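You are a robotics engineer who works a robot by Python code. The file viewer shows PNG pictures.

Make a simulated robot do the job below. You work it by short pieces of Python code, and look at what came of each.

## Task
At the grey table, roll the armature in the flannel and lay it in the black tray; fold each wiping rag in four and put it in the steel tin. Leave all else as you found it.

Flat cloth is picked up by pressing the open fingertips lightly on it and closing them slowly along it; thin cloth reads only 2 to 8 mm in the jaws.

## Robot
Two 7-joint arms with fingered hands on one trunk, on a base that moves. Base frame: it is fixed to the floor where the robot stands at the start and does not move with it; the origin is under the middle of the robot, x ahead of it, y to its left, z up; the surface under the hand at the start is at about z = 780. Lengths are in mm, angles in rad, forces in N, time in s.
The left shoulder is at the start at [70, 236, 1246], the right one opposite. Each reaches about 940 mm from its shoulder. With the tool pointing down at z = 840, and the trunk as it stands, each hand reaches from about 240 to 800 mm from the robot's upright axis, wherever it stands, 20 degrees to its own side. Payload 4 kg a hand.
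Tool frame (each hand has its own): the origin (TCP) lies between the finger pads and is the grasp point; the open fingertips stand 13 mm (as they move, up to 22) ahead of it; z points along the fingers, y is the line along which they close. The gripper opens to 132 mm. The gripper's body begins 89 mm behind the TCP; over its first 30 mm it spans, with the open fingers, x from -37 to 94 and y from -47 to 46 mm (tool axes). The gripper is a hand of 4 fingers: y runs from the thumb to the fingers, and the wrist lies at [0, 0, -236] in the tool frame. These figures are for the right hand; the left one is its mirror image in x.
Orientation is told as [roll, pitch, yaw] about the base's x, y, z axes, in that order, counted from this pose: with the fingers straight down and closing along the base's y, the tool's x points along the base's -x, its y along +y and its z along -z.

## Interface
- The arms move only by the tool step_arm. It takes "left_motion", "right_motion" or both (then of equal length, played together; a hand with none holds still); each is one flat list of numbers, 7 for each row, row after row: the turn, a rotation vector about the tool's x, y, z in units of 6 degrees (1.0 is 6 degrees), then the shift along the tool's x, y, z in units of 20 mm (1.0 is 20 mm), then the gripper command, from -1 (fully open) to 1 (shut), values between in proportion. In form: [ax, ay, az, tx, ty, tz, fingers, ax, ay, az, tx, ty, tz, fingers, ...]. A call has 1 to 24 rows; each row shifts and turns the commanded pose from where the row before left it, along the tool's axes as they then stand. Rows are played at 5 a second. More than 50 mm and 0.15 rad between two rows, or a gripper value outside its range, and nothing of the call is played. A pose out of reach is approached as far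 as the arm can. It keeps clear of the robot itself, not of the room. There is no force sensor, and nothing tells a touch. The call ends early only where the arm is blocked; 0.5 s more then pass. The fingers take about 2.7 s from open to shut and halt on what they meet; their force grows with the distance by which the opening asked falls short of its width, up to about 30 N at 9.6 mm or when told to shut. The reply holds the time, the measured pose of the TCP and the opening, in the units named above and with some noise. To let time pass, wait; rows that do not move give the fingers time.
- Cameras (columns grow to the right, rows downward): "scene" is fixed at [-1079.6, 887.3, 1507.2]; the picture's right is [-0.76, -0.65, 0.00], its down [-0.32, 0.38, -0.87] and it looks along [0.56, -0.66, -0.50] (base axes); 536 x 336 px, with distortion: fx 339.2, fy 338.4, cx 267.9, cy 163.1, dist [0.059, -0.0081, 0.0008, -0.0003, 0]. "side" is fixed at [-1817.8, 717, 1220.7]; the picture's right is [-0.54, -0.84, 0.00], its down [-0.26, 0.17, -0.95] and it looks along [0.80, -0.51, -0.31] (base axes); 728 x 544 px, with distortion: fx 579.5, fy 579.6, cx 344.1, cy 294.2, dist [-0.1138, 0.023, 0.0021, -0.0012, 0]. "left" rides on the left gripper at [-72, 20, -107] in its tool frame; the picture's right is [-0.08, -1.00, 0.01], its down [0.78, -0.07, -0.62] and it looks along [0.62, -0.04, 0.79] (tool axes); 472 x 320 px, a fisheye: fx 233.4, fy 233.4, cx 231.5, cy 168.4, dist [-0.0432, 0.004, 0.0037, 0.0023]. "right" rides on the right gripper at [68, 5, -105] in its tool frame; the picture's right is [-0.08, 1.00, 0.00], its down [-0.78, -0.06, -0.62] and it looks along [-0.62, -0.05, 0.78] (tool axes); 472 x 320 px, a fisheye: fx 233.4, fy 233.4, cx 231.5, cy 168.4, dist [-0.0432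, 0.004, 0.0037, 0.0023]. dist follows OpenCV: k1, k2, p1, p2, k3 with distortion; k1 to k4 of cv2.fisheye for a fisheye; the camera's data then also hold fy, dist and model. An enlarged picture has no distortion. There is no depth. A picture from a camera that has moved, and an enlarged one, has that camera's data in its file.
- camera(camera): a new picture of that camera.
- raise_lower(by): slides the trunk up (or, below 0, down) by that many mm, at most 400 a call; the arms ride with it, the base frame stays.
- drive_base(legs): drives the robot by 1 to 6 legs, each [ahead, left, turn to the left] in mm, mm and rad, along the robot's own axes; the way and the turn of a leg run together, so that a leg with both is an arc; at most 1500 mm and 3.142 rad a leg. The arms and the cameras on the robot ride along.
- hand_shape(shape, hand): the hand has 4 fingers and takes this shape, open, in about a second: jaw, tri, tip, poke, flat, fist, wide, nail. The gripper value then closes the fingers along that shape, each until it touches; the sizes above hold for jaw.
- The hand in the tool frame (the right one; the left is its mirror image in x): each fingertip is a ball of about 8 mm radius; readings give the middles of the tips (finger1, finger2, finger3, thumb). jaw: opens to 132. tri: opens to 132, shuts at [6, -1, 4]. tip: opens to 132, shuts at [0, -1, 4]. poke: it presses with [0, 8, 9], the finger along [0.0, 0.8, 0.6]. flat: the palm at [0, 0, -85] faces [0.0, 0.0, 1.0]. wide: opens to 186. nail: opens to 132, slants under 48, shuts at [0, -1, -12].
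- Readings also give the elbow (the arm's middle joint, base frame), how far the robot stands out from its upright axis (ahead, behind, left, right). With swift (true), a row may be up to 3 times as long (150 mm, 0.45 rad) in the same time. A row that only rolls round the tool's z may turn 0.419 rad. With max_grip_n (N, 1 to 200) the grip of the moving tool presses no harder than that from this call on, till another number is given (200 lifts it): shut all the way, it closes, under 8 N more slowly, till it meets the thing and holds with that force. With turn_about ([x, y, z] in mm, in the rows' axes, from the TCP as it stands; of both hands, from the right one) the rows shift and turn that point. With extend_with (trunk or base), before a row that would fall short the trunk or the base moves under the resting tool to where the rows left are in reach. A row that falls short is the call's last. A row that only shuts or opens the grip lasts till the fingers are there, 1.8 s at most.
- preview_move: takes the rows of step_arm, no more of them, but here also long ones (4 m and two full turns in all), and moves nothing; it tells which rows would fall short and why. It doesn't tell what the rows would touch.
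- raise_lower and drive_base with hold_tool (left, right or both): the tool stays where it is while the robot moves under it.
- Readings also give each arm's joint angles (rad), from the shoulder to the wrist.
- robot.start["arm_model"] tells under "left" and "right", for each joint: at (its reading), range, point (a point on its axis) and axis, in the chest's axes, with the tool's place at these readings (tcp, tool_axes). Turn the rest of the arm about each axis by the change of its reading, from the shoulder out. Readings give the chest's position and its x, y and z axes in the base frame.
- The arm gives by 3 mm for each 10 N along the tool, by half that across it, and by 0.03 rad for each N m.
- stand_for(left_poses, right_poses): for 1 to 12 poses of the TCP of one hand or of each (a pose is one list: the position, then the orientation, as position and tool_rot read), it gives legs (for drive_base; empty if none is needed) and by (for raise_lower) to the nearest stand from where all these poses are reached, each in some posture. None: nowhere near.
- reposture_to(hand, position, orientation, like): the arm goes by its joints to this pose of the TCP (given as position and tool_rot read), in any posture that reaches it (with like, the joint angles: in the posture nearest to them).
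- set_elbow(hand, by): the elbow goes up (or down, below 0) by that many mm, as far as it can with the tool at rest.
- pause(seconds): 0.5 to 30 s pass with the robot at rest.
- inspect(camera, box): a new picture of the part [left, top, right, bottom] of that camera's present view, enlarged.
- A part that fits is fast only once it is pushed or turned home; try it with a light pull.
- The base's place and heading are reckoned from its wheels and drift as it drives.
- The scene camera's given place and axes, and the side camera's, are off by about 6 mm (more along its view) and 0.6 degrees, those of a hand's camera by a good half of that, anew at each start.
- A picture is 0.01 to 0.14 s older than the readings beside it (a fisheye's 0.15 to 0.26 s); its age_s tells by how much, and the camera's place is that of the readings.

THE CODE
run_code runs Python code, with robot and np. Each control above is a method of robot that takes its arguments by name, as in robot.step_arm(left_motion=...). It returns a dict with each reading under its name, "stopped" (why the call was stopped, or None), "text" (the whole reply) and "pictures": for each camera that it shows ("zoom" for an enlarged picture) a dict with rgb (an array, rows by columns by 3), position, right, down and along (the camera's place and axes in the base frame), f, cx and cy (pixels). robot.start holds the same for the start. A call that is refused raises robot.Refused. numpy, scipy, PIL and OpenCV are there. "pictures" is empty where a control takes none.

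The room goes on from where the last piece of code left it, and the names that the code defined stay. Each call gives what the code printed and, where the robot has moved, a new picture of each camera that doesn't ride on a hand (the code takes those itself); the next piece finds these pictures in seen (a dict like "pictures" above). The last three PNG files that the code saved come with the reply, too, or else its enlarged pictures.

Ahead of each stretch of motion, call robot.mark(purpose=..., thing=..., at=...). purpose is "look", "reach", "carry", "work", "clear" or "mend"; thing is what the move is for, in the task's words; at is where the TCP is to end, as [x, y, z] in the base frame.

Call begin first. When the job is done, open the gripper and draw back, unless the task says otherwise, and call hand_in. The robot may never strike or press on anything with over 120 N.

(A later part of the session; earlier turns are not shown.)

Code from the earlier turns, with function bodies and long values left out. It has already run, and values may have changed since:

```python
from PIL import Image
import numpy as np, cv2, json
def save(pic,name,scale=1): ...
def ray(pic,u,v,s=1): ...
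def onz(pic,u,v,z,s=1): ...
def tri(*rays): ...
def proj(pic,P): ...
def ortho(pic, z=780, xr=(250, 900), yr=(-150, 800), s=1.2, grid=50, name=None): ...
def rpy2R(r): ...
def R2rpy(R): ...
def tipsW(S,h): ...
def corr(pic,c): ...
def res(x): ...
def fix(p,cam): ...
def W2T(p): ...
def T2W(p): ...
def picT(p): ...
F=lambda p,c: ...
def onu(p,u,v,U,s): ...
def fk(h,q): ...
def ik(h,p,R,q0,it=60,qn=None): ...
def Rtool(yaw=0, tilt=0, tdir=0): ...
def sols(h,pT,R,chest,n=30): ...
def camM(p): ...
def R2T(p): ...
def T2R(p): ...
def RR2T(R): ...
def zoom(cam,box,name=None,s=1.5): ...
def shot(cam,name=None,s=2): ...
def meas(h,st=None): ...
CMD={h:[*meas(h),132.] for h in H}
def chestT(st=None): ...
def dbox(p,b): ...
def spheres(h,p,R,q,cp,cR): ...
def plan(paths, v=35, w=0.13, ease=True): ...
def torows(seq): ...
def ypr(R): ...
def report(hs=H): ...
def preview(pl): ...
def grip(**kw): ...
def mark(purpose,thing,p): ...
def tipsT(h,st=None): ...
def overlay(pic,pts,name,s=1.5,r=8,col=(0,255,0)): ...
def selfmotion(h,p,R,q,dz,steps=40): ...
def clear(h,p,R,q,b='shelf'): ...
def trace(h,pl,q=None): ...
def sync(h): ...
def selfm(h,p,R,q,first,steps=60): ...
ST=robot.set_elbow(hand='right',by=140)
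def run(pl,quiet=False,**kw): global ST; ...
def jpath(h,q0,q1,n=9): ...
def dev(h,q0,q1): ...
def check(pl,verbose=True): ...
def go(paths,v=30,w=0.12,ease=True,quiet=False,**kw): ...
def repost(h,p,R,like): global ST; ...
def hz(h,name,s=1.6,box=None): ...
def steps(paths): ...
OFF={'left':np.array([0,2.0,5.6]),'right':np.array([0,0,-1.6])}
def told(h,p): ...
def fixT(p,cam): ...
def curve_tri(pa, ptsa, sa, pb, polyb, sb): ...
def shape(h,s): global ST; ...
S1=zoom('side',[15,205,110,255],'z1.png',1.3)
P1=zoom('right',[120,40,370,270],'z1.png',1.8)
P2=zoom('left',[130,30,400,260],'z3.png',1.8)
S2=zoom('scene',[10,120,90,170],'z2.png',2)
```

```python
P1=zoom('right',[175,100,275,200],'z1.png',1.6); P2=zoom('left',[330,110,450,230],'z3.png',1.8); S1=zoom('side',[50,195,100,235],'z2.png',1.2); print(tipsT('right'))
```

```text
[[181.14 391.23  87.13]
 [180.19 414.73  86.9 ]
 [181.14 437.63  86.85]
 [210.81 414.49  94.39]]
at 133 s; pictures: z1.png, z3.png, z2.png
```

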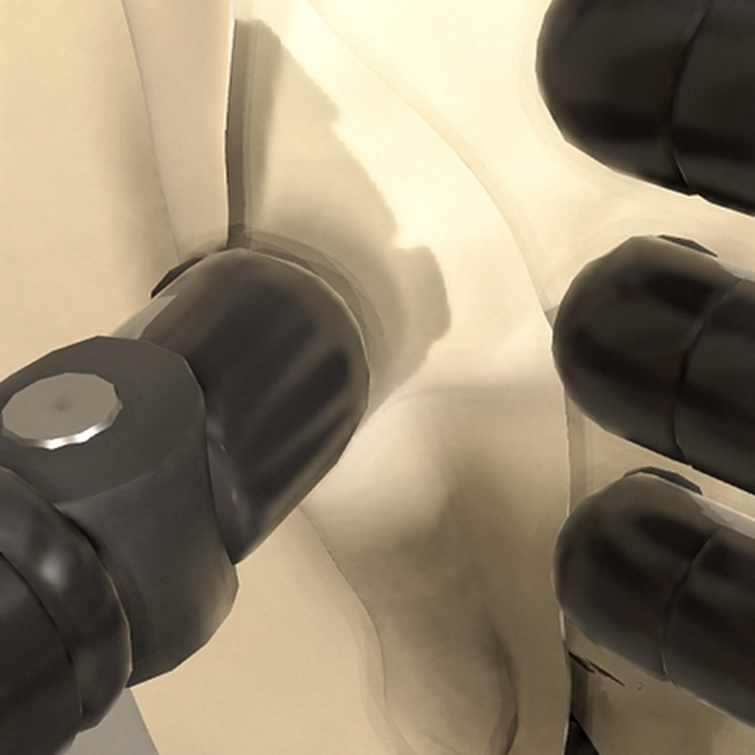

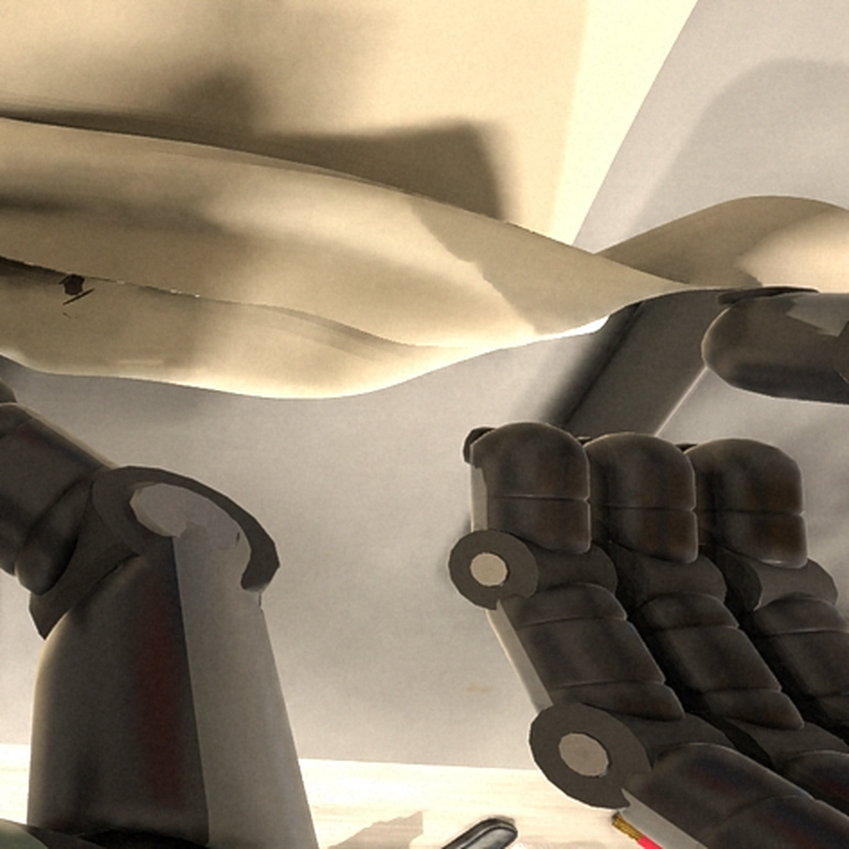

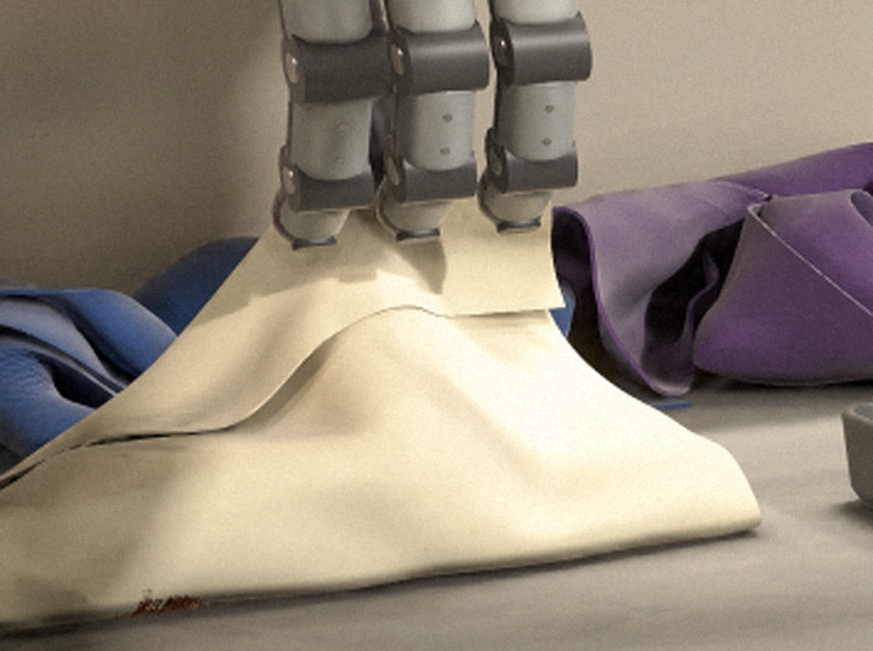

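```python
mark('mend','flannel',(212,398,55))
go({'right':[((204,404,74),Rtool(90,10,0),44),((210,398,56),Rtool(90,8,0),72)]},v=14); print(tipsT('right'))
P1=zoom('right',[120,40,370,270],'z1.png',1.6); P2=zoom('left',[200,50,450,260],'z3.png',1.8); S2=zoom('scene',[10,120,90,170],'z2.png',1.6)
```

```text
right rows 7 ikerr 0.000 {} q [ 1.59  0.04 -1.97  1.18 -1.15  0.04 -0.4 ] min margin 0.27 (J5)
right at [209.  395.7  56.7] err [-1.  -2.3  0.7] rot err 0.004 grip 72.3 q [1.609, 0.054, -1.983, 1.216, -1.145, 0.044, -0.377]
t 136.0
[[166.37 373.1   44.35]
 [166.1  395.5   45.78]
 [166.23 417.9   45.75]
 [253.93 394.7   58.11]]
at 136 s; pictures: scene, side, z1.png, z3.png, z2.png
```

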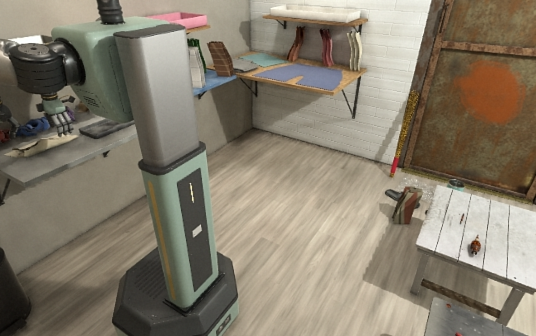

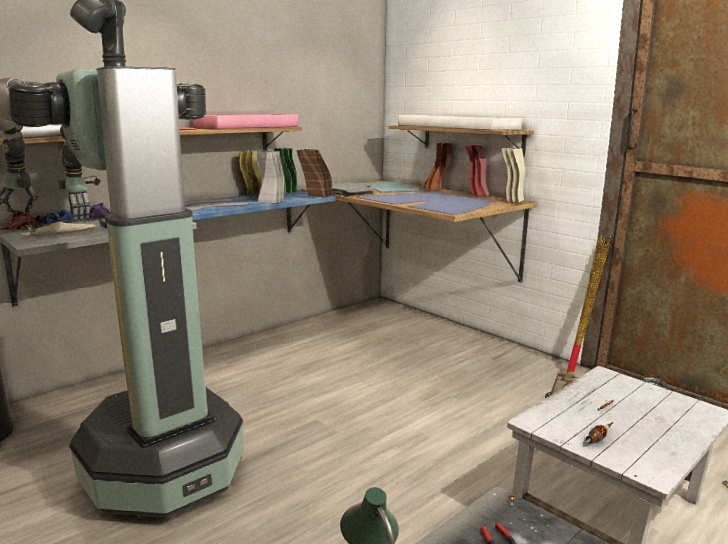

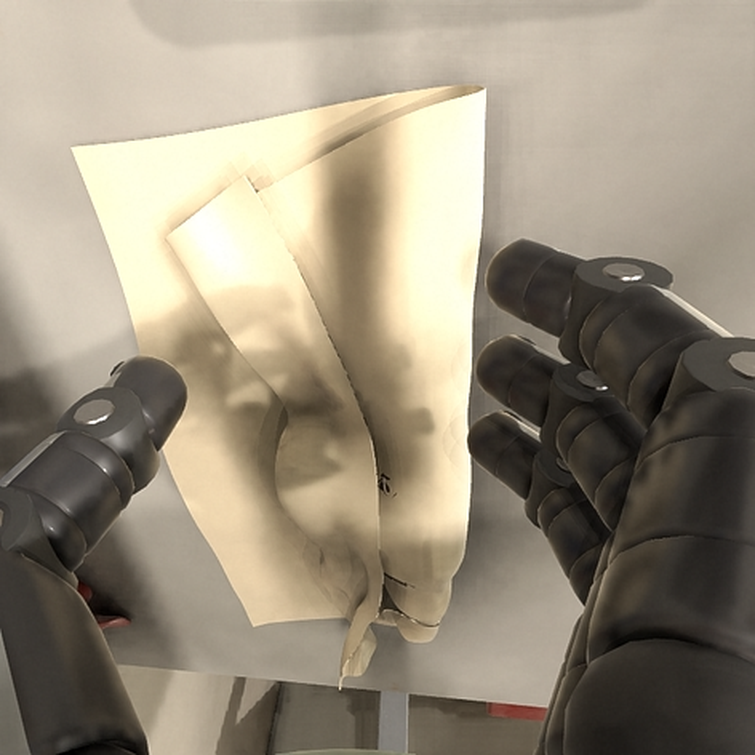

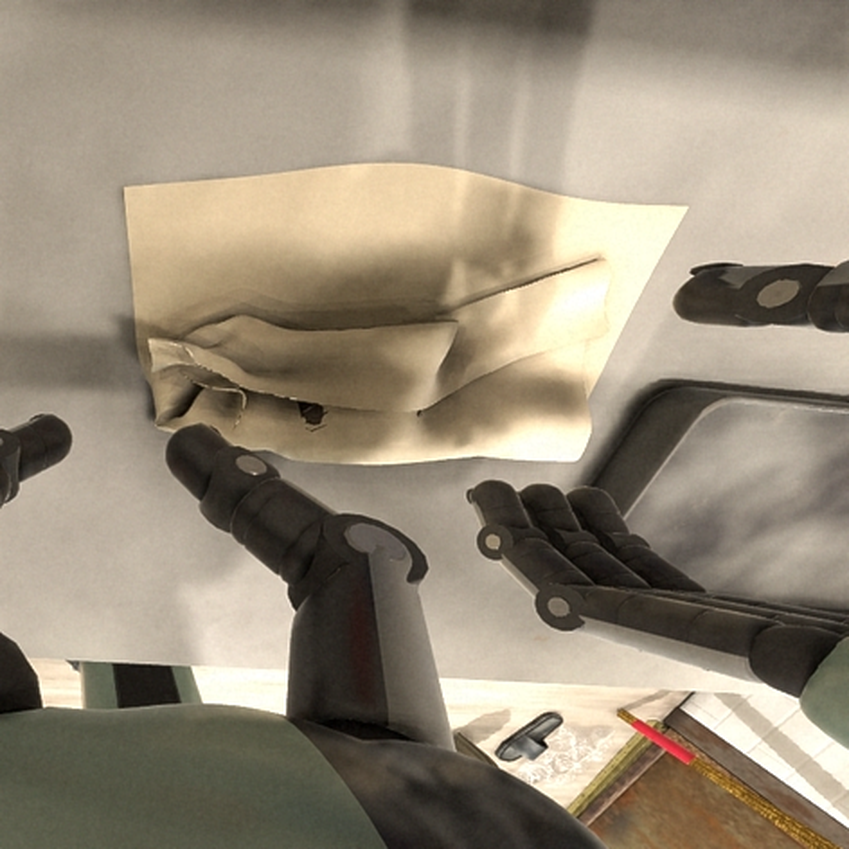

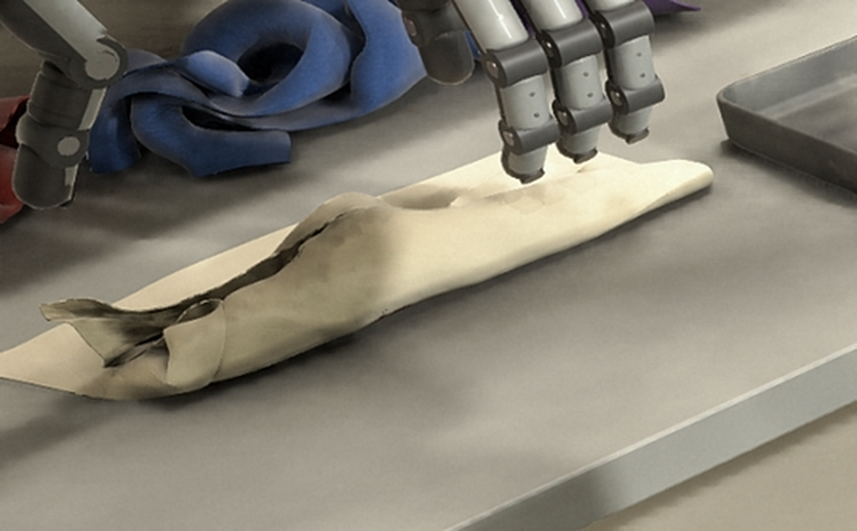

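```python
print('patch',tri(ray(P1,383,485,1.6),ray(P2,312,412,1.8)))
print('hem kink',tri(ray(P1,372,440,1.6),ray(P2,420,411,1.8)),'crest kink',tri(ray(P1,288,412,1.6),ray(P2,457,321,1.8)))
print('far corners',tri(ray(P1,71,147,1.6),ray(P2,689,207,1.8)),tri(ray(P1,255,626,1.6),ray(P2,124,187,1.8)))
print('far mid',onz(P2,380,163,1.5,1.8))
a=ortho(P1,z=22,xr=(130,320),yr=(330,620),s=3,grid=20); b=ortho(P2,z=22,xr=(130,320),yr=(330,620),s=3,grid=20)
Image.fromarray(np.vstack([a,b])).save('a.png'); S1=zoom('side',[20,210,100,245],'z1.png',1.4)
```

```text
patch (array([192.98, 486.78,  -2.85]), [5.5, 5.5])
hem kink (array([198.51, 446.59,  14.52]), [2.4, 2.4]) crest kink (array([234.16, 440.69,   5.61]), [1.8, 1.8])
far corners (array([288.83, 351.2 ,  -5.04]), [0.7, 0.7]) (array([273.52, 596.64,   0.73]), [1.6, 1.6])
far mid [291.17 495.06   1.5 ]
at 136 s; pictures: a.png, z1.png
```

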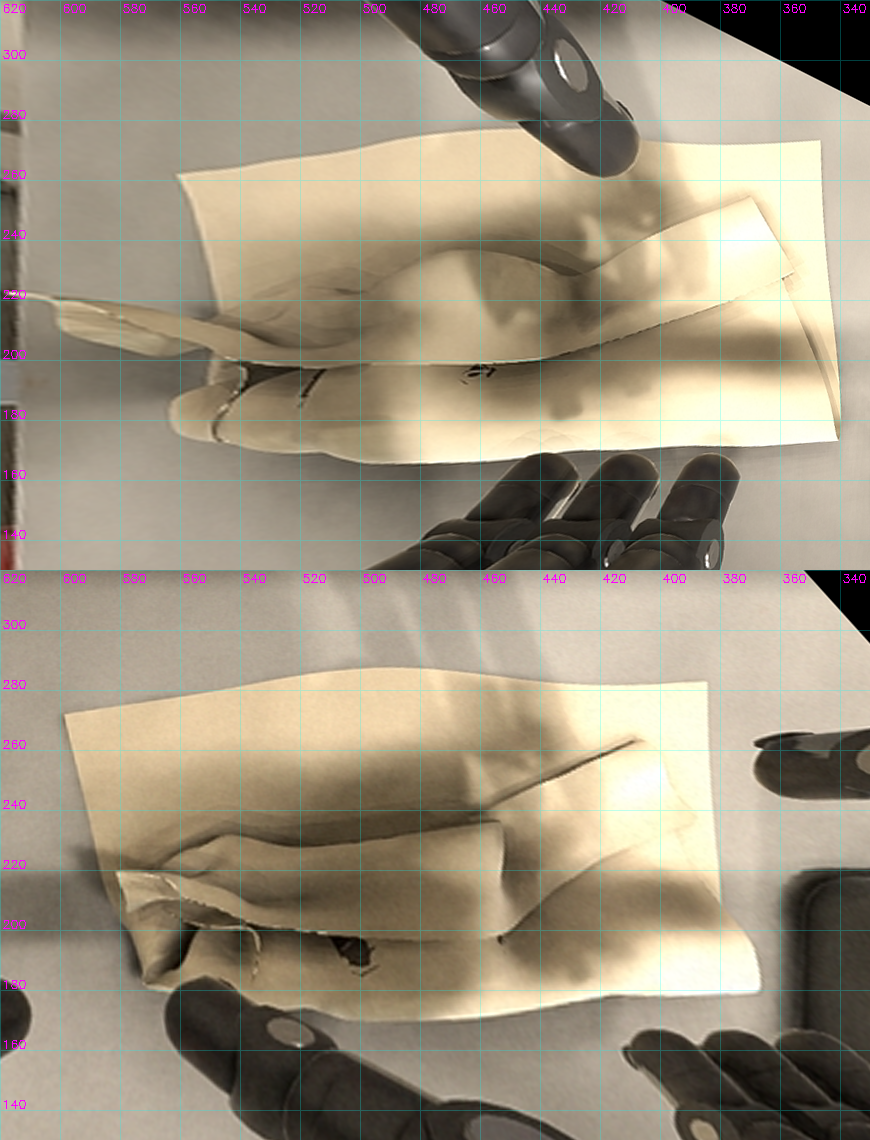

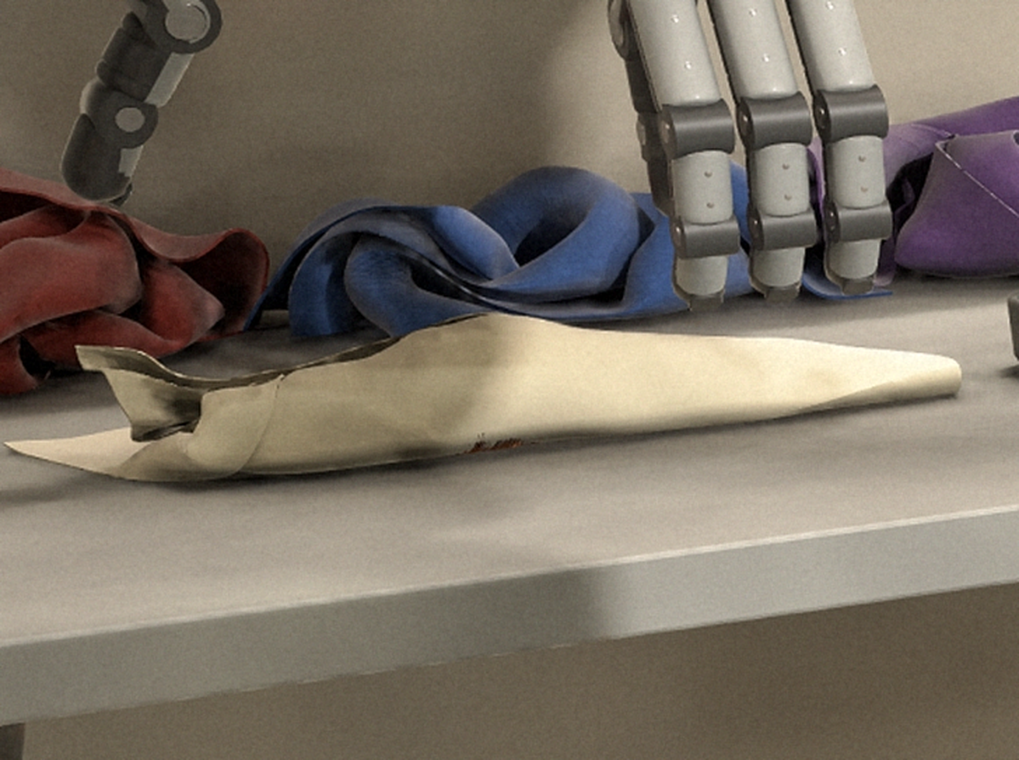

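```python
print(onu(S1,492,316,192,1.4),onu(S1,500,443,180,1.4))
Rr=Rtool(90,22,0); ball=np.array([0,11,5.])
def rollpt(ua,v,phi,s=0,d=27.4,R=None):
    R=Rr if R is None else R
    ph=np.radians(phi); c=np.array([ua+d*np.sin(ph)+s*np.cos(ph),v,21+d*np.cos(ph)-s*np.sin(ph)])
    return told('right',c-R@ball)+[1.2,1,-0.5]
def stroke(ua,v,d=27.4,ph0=-30,flat=19):
    ws=[]
    for phi in np.linspace(ph0,8,6)[1:]: ws.append((rollpt(ua+np.radians(phi-ph0)*29.4,v,phi,0,d),Rr,6))
    u1=ua+np.radians(8-ph0)*29.4
    for s in np.linspace(0,flat,6)[1:]: ws.append((rollpt(u1+s,v,8,s,d),Rr,6))
    return ws,u1+flat
ua=192; vv=479
mark('reach','armature in the flannel',rollpt(ua,vv,-30))
go({'right':[((190,425,76),Rtool(90,16,0),40),(rollpt(ua,vv-6,-30,0,48),Rr,10),(rollpt(ua,vv,-30,0,36),Rr,6,8),(rollpt(ua,vv,-30),Rr,6,4)]},v=18)
print(tipsT('right')-OFF['right'])
P2=zoom('left',[220,70,420,240],'z3.png',1.8); S1=zoom('side',[25,210,95,245],'z1.png',1.3)
```

```text
[192.   474.3   40.61] [180.   480.65   3.07]
right rows 11 ikerr 0.001 {} q [ 1.58 -0.11 -2.    1.3  -1.11 -0.26 -0.14] min margin 0.29 (J2)
arm-arm (42, 'palm', 'palm', 8)
right at [186.4 478.9  51.5] err [-1.5 -1.1  0.1] rot err 0.006 grip 6.9 q [1.58, -0.094, -1.981, 1.328, -1.121, -0.274, -0.134]
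t 138.9
[[178.01 455.91  44.35]
 [178.01 479.21  43.54]
 [178.   502.11  44.66]
 [199.51 478.9   54.44]]
at 139 s; pictures: scene, side, z3.png, z1.png
```

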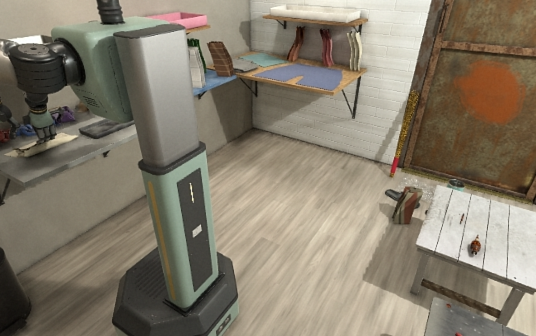

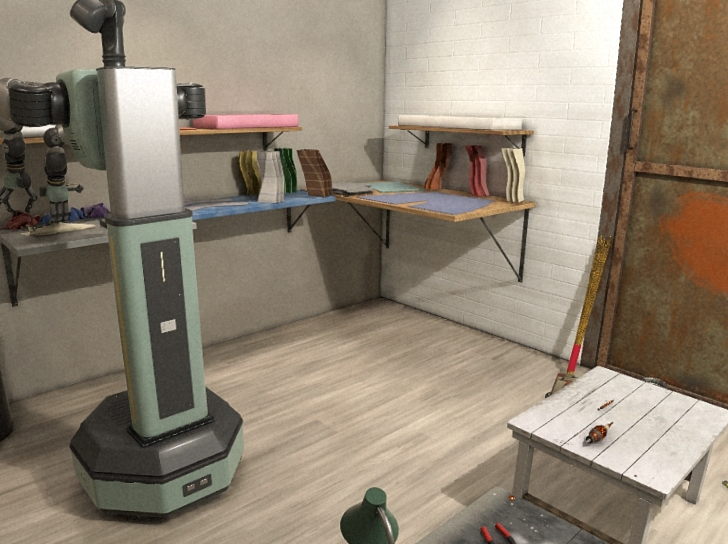

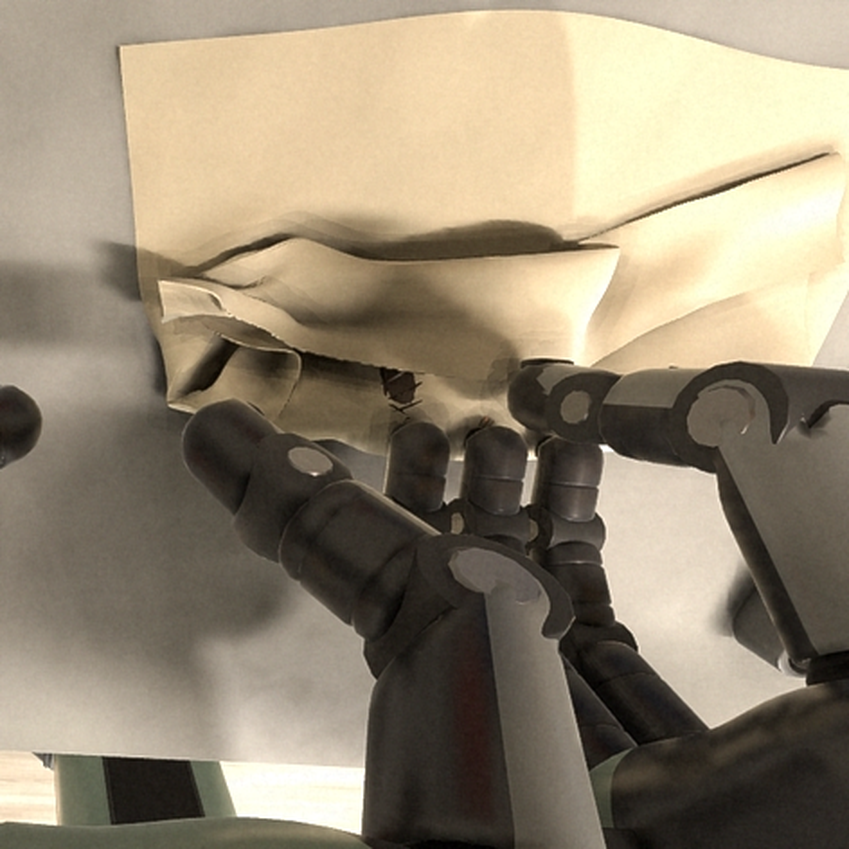

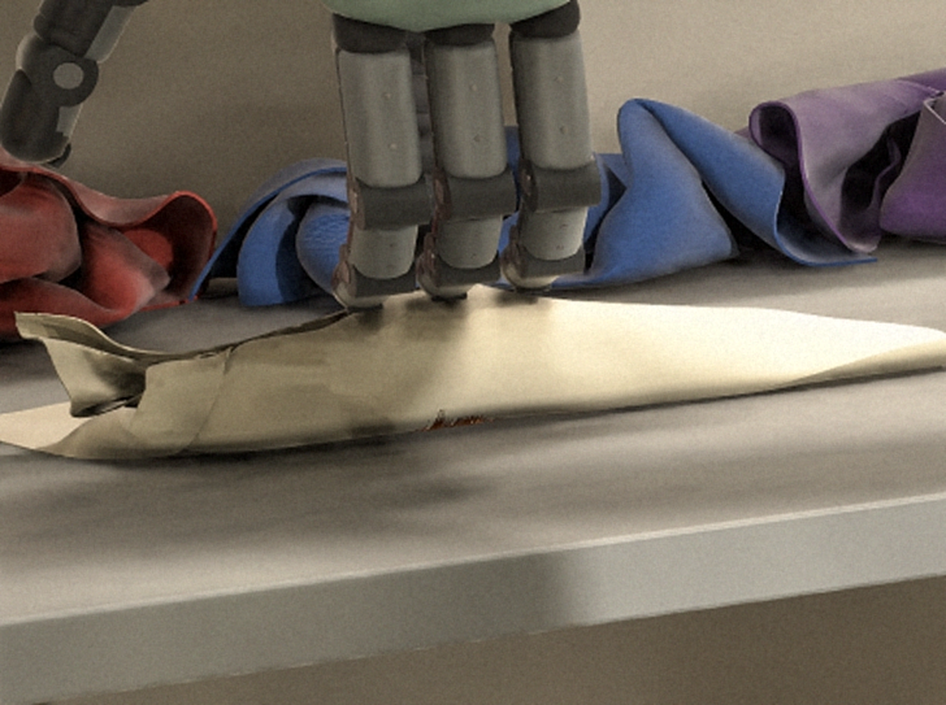

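```python
ws,u1=stroke(ua,vv,d=25.4)
mark('work','armature in the flannel',ws[-1][0])
run(steps({'right':[(rollpt(ua,vv,-30,0,25.4),Rr,6)]+ws[:5]})); print(tipsT('right')-OFF['right'])
P2=zoom('left',[220,70,420,240],'z3.png',1.8); S1=zoom('side',[25,210,95,245],'z1.png',1.3)
```

```text
right at [223.  478.6  53.1] err [-1.5 -1.4  0.3] rot err 0.006 grip 7.2 q [1.573, -0.122, -1.993, 1.175, -1.084, -0.211, -0.244]
t 140.6
[[214.65 455.62  45.95]
 [214.65 478.92  45.14]
 [214.64 501.82  46.26]
 [236.15 478.61  56.04]]
at 141 s; pictures: scene, side, z3.png, z1.png
```

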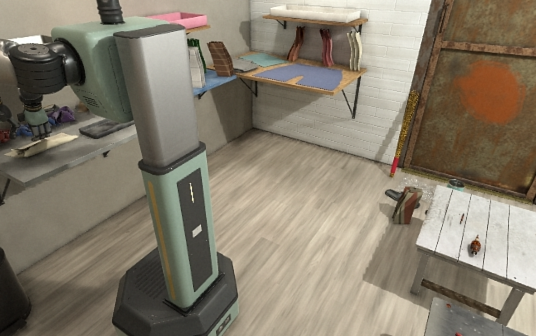

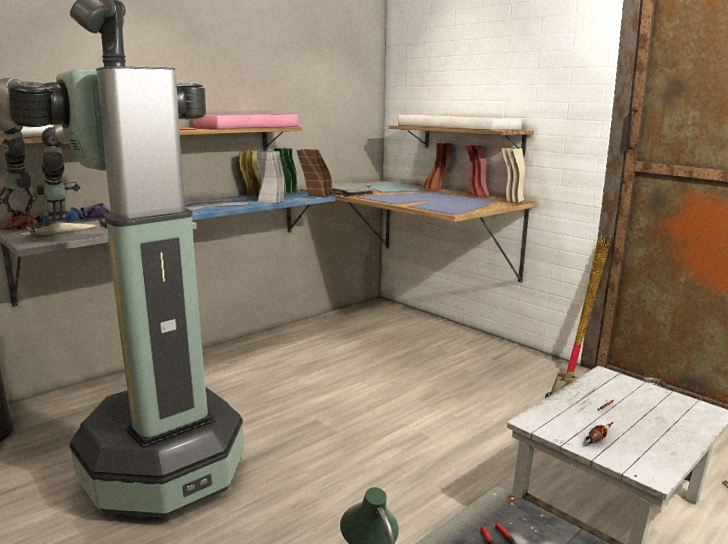

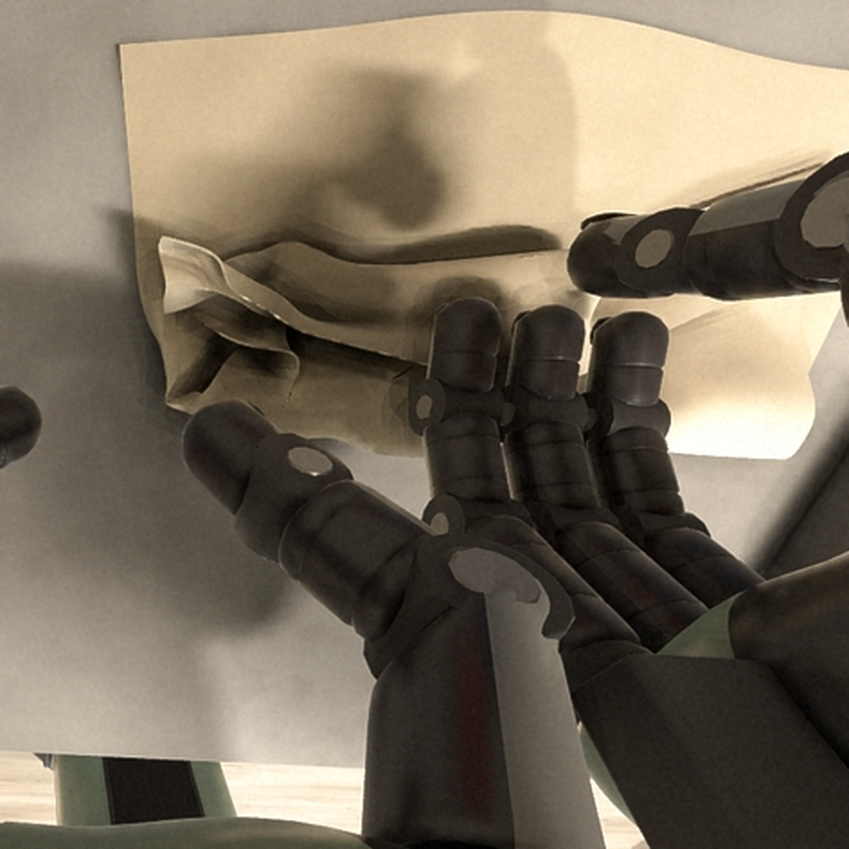

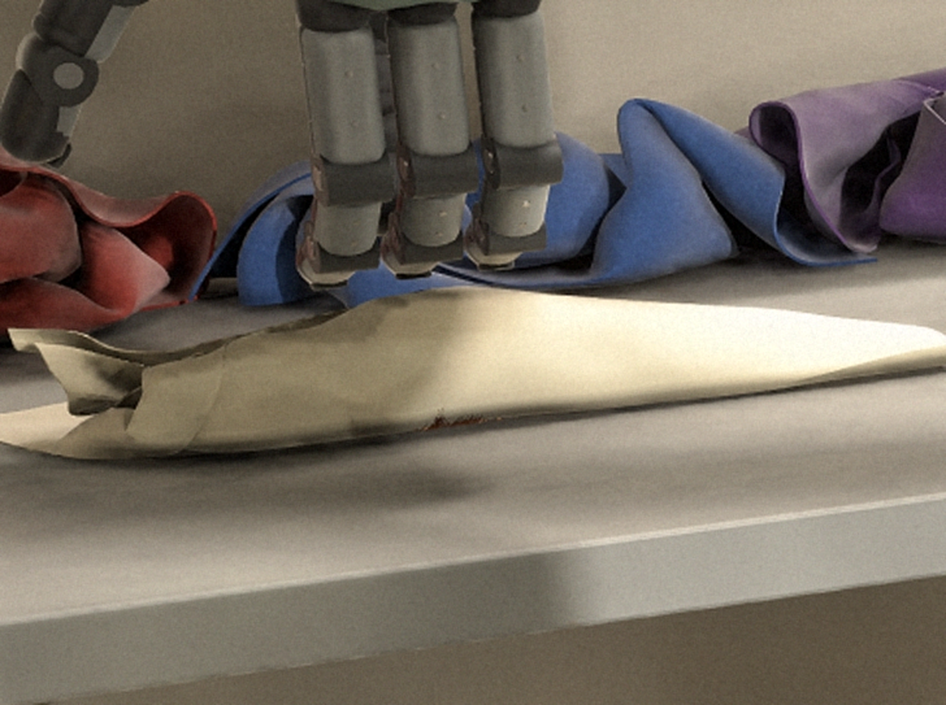

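```python
S1=zoom('side',[45,215,80,240]); overlay(S1,tipsT('right')-OFF['right'],'z1.png',1.4,r=8.4)
S2=zoom('scene',[25,132,65,158]); overlay(S2,tipsT('right')-OFF['right'],'z2.png',2,r=8.4)
def circ(ua,wa,r,v): a=np.linspace(0,2*np.pi,24,endpoint=False); return np.c_[ua+r*np.cos(a),np.full(24,v),wa+r*np.sin(a)]
for S,n,s in((S1,'z1.png',1.4),(S2,'z2.png',2)):
    im=np.array(Image.open(n))
    for p in circ(192,21,21,482):
        uv=proj(S,p)*s; cv2.circle(im,(int(uv[0]),int(uv[1])),2,(255,0,0),-1)
    Image.fromarray(im).save(n)
```

```text
at 141 s; pictures: z1.png, z2.png
```

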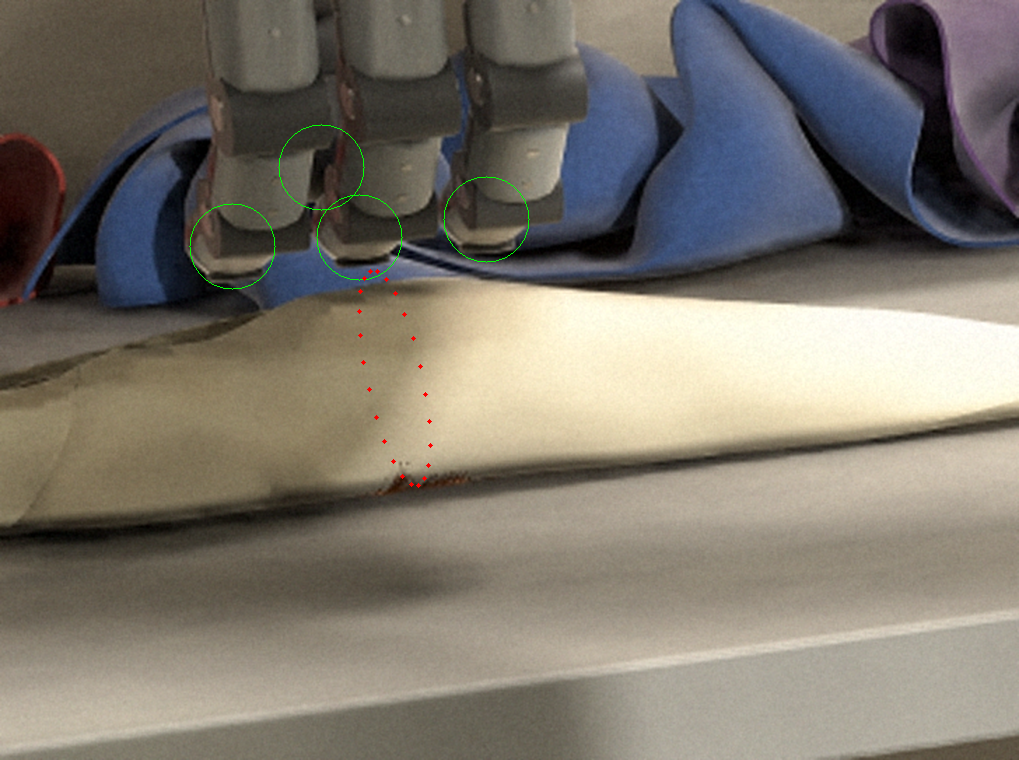

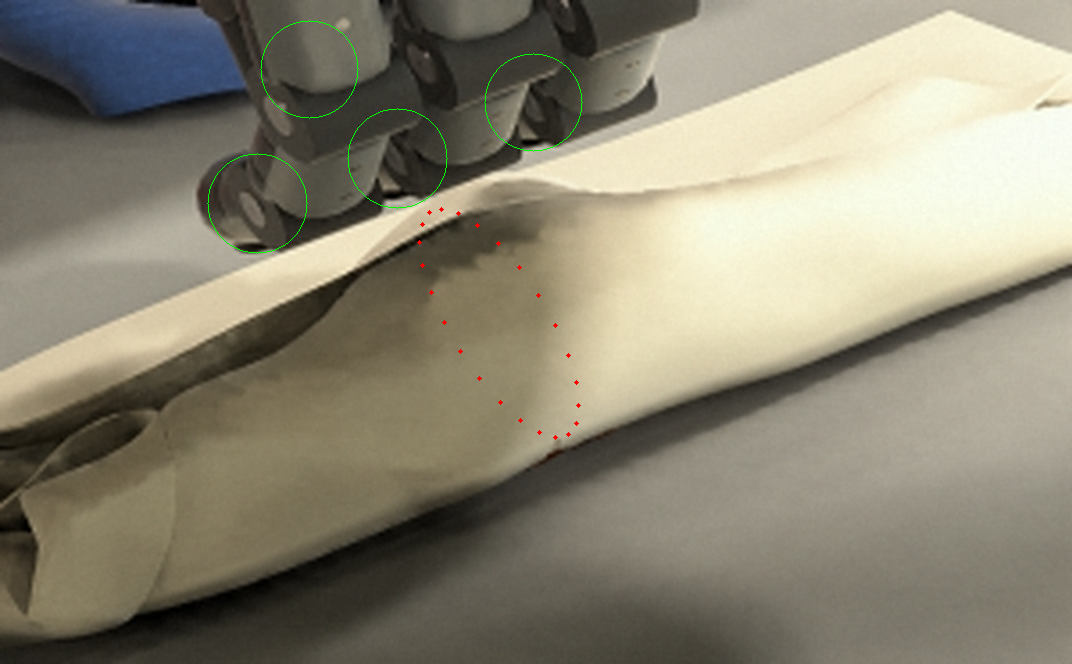

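```python
ua=188; vv=489
mark('mend','armature in the flannel',rollpt(ua,vv,-25,0,22))
go({'right':[(rollpt(ua,485,10,0,33),Rr,6),(rollpt(ua,vv,-25,0,31),Rr,6,10),(rollpt(ua,vv,-25,0,22),Rr,6,4)]},v=14,quiet=True); report(['right']); print(tipsT('right')-OFF['right'])
P2=zoom('left',[220,70,420,240],'z3.png',1.5); S1=zoom('side',[35,212,90,245],'z1.png',1.2)
```

```text
right at [187.1 488.4  49.7] err [-1.1 -1.6  2.1] rot err 0.005 grip 7.2 q [1.58, -0.126, -1.991, 1.292, -1.114, -0.26, -0.134]
[[179.83 465.21  43.07]
 [179.2  488.51  43.71]
 [178.84 511.61  42.85]
 [200.28 488.36  52.67]]
at 143 s; pictures: scene, side, z3.png, z1.png
```

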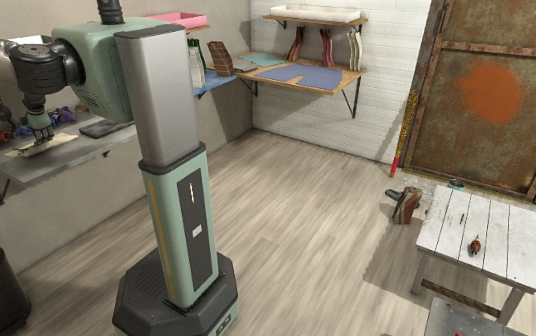

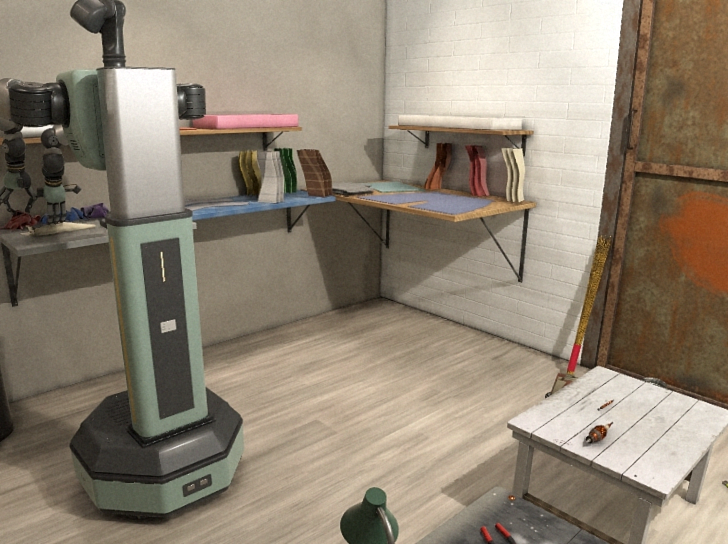

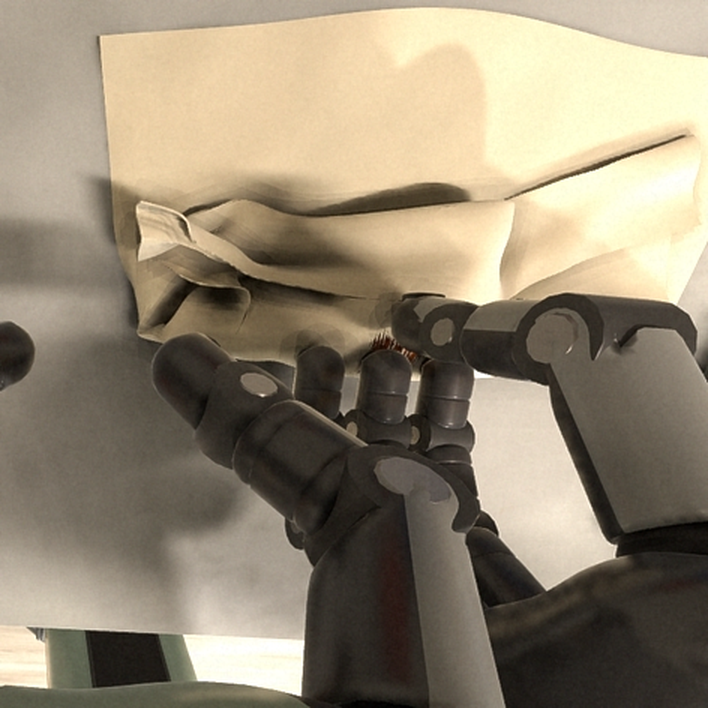

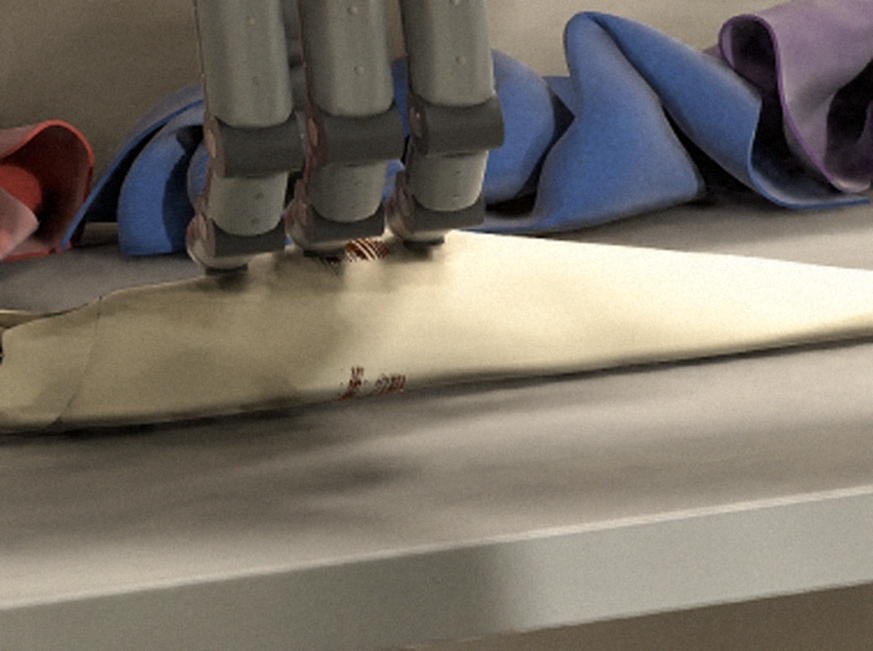

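```python
ws,u1=stroke(ua,vv,d=22.3,ph0=-25,flat=20)
mark('work','armature in the flannel',ws[-1][0])
run(steps({'right':ws[:6]})); print(tipsT('right')-OFF['right'])
P2=zoom('left',[220,60,420,230],'z3.png',1.6); S1=zoom('side',[25,210,95,245],'z1.png',1.3)
```

```text
right at [225.3 487.9  50.7] err [-0.2 -2.1  1.5] rot err 0.004 grip 7.2 q [1.569, -0.157, -2.007, 1.127, -1.075, -0.192, -0.248]
t 144.5
[[216.55 464.39  42.26]
 [215.28 487.49  41.2 ]
 [216.97 511.09  43.8 ]
 [238.4  487.86  53.67]]
at 145 s; pictures: scene, side, z3.png, z1.png
```

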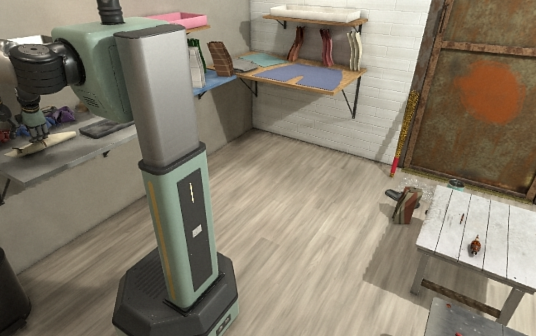

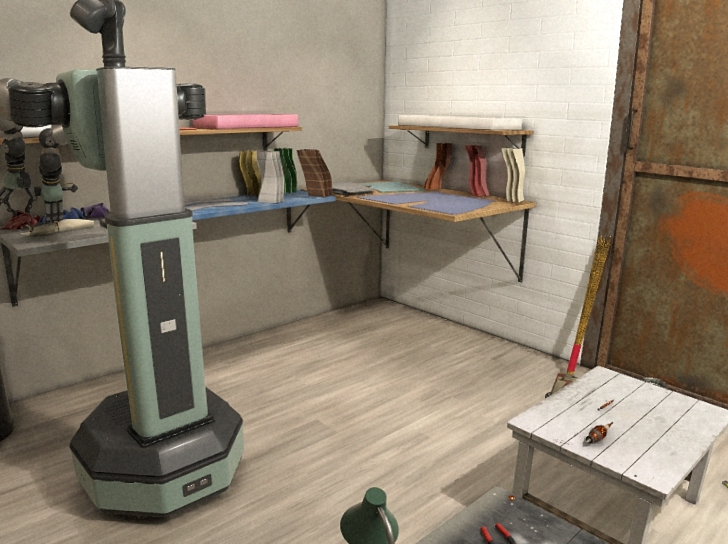

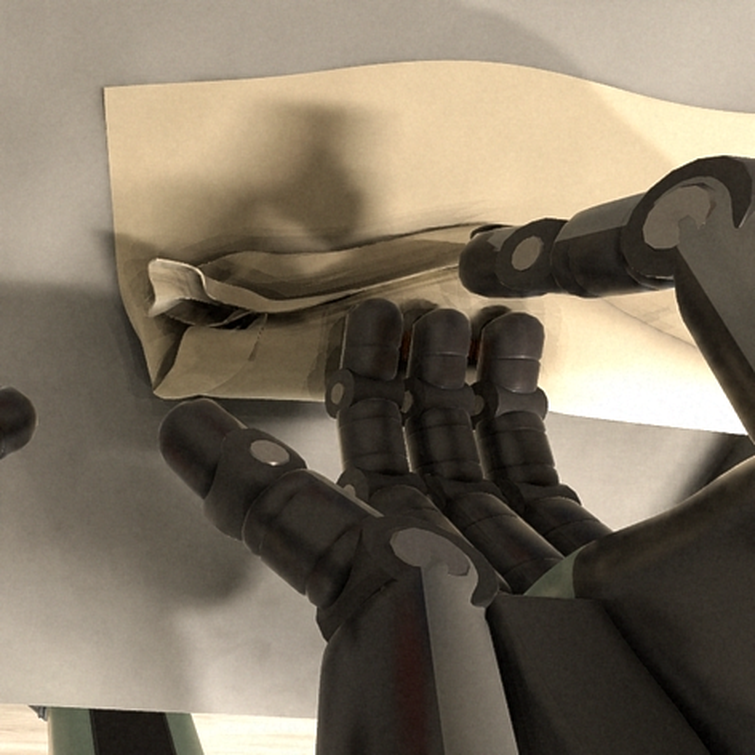

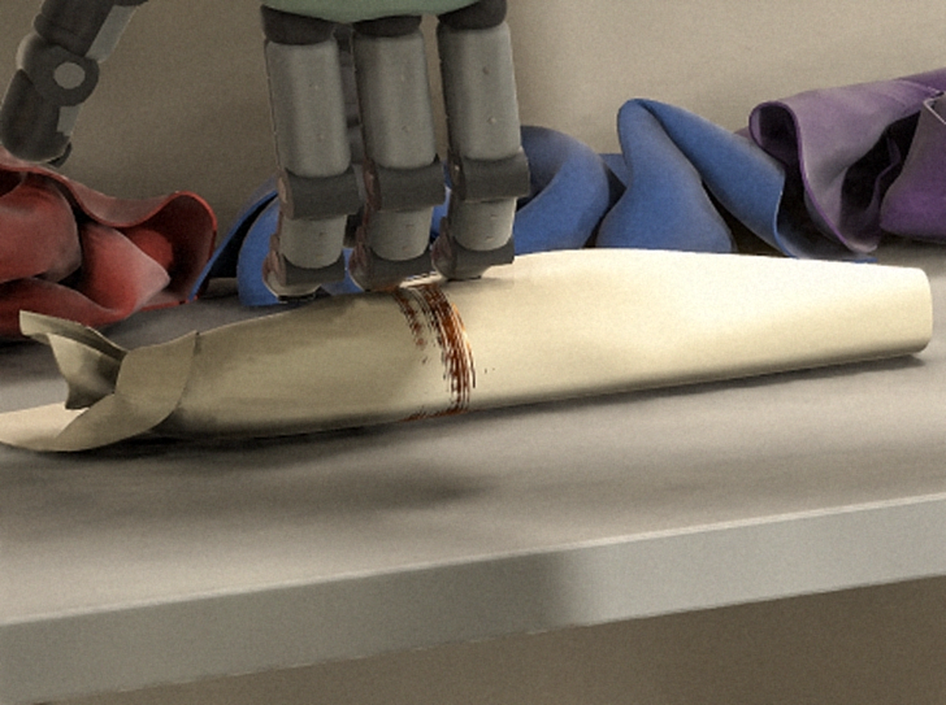

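```python
p0=CMD['right'][0].copy()
ws=[(p0+[du,0,dz],Rr,6) for du,dz in [(7,-0.5),(14,-1),(21,-1.5),(28,-2.3),(34,-3.3),(39,-4.5)]]
run(steps({'right':ws})); print(tipsT('right')-OFF['right'])
S0=zoom('side',[25,210,95,245],'z2.png',1.0)
go({'right':[(p0+[38,0,8],Rr,6,7),(p0+[20,0,20],Rr,6,12)]},quiet=True)
P2=zoom('left',[220,50,420,220],'z3.png',1.6); S1=zoom('side',[25,210,95,245],'z1.png',1.3)
```

```text
right at [263.7 488.   44.6] err [-0.8 -2.  -0.1] rot err 0.004 grip 6.9 q [1.536, -0.218, -2.042, 0.908, -1.03, -0.106, -0.375]
t 146.4
[[255.5  465.25  38.14]
 [255.38 487.86  37.38]
 [255.35 511.25  37.75]
 [276.83 488.05  47.57]]
at 148 s; pictures: scene, side, z2.png, z3.png, z1.png
```

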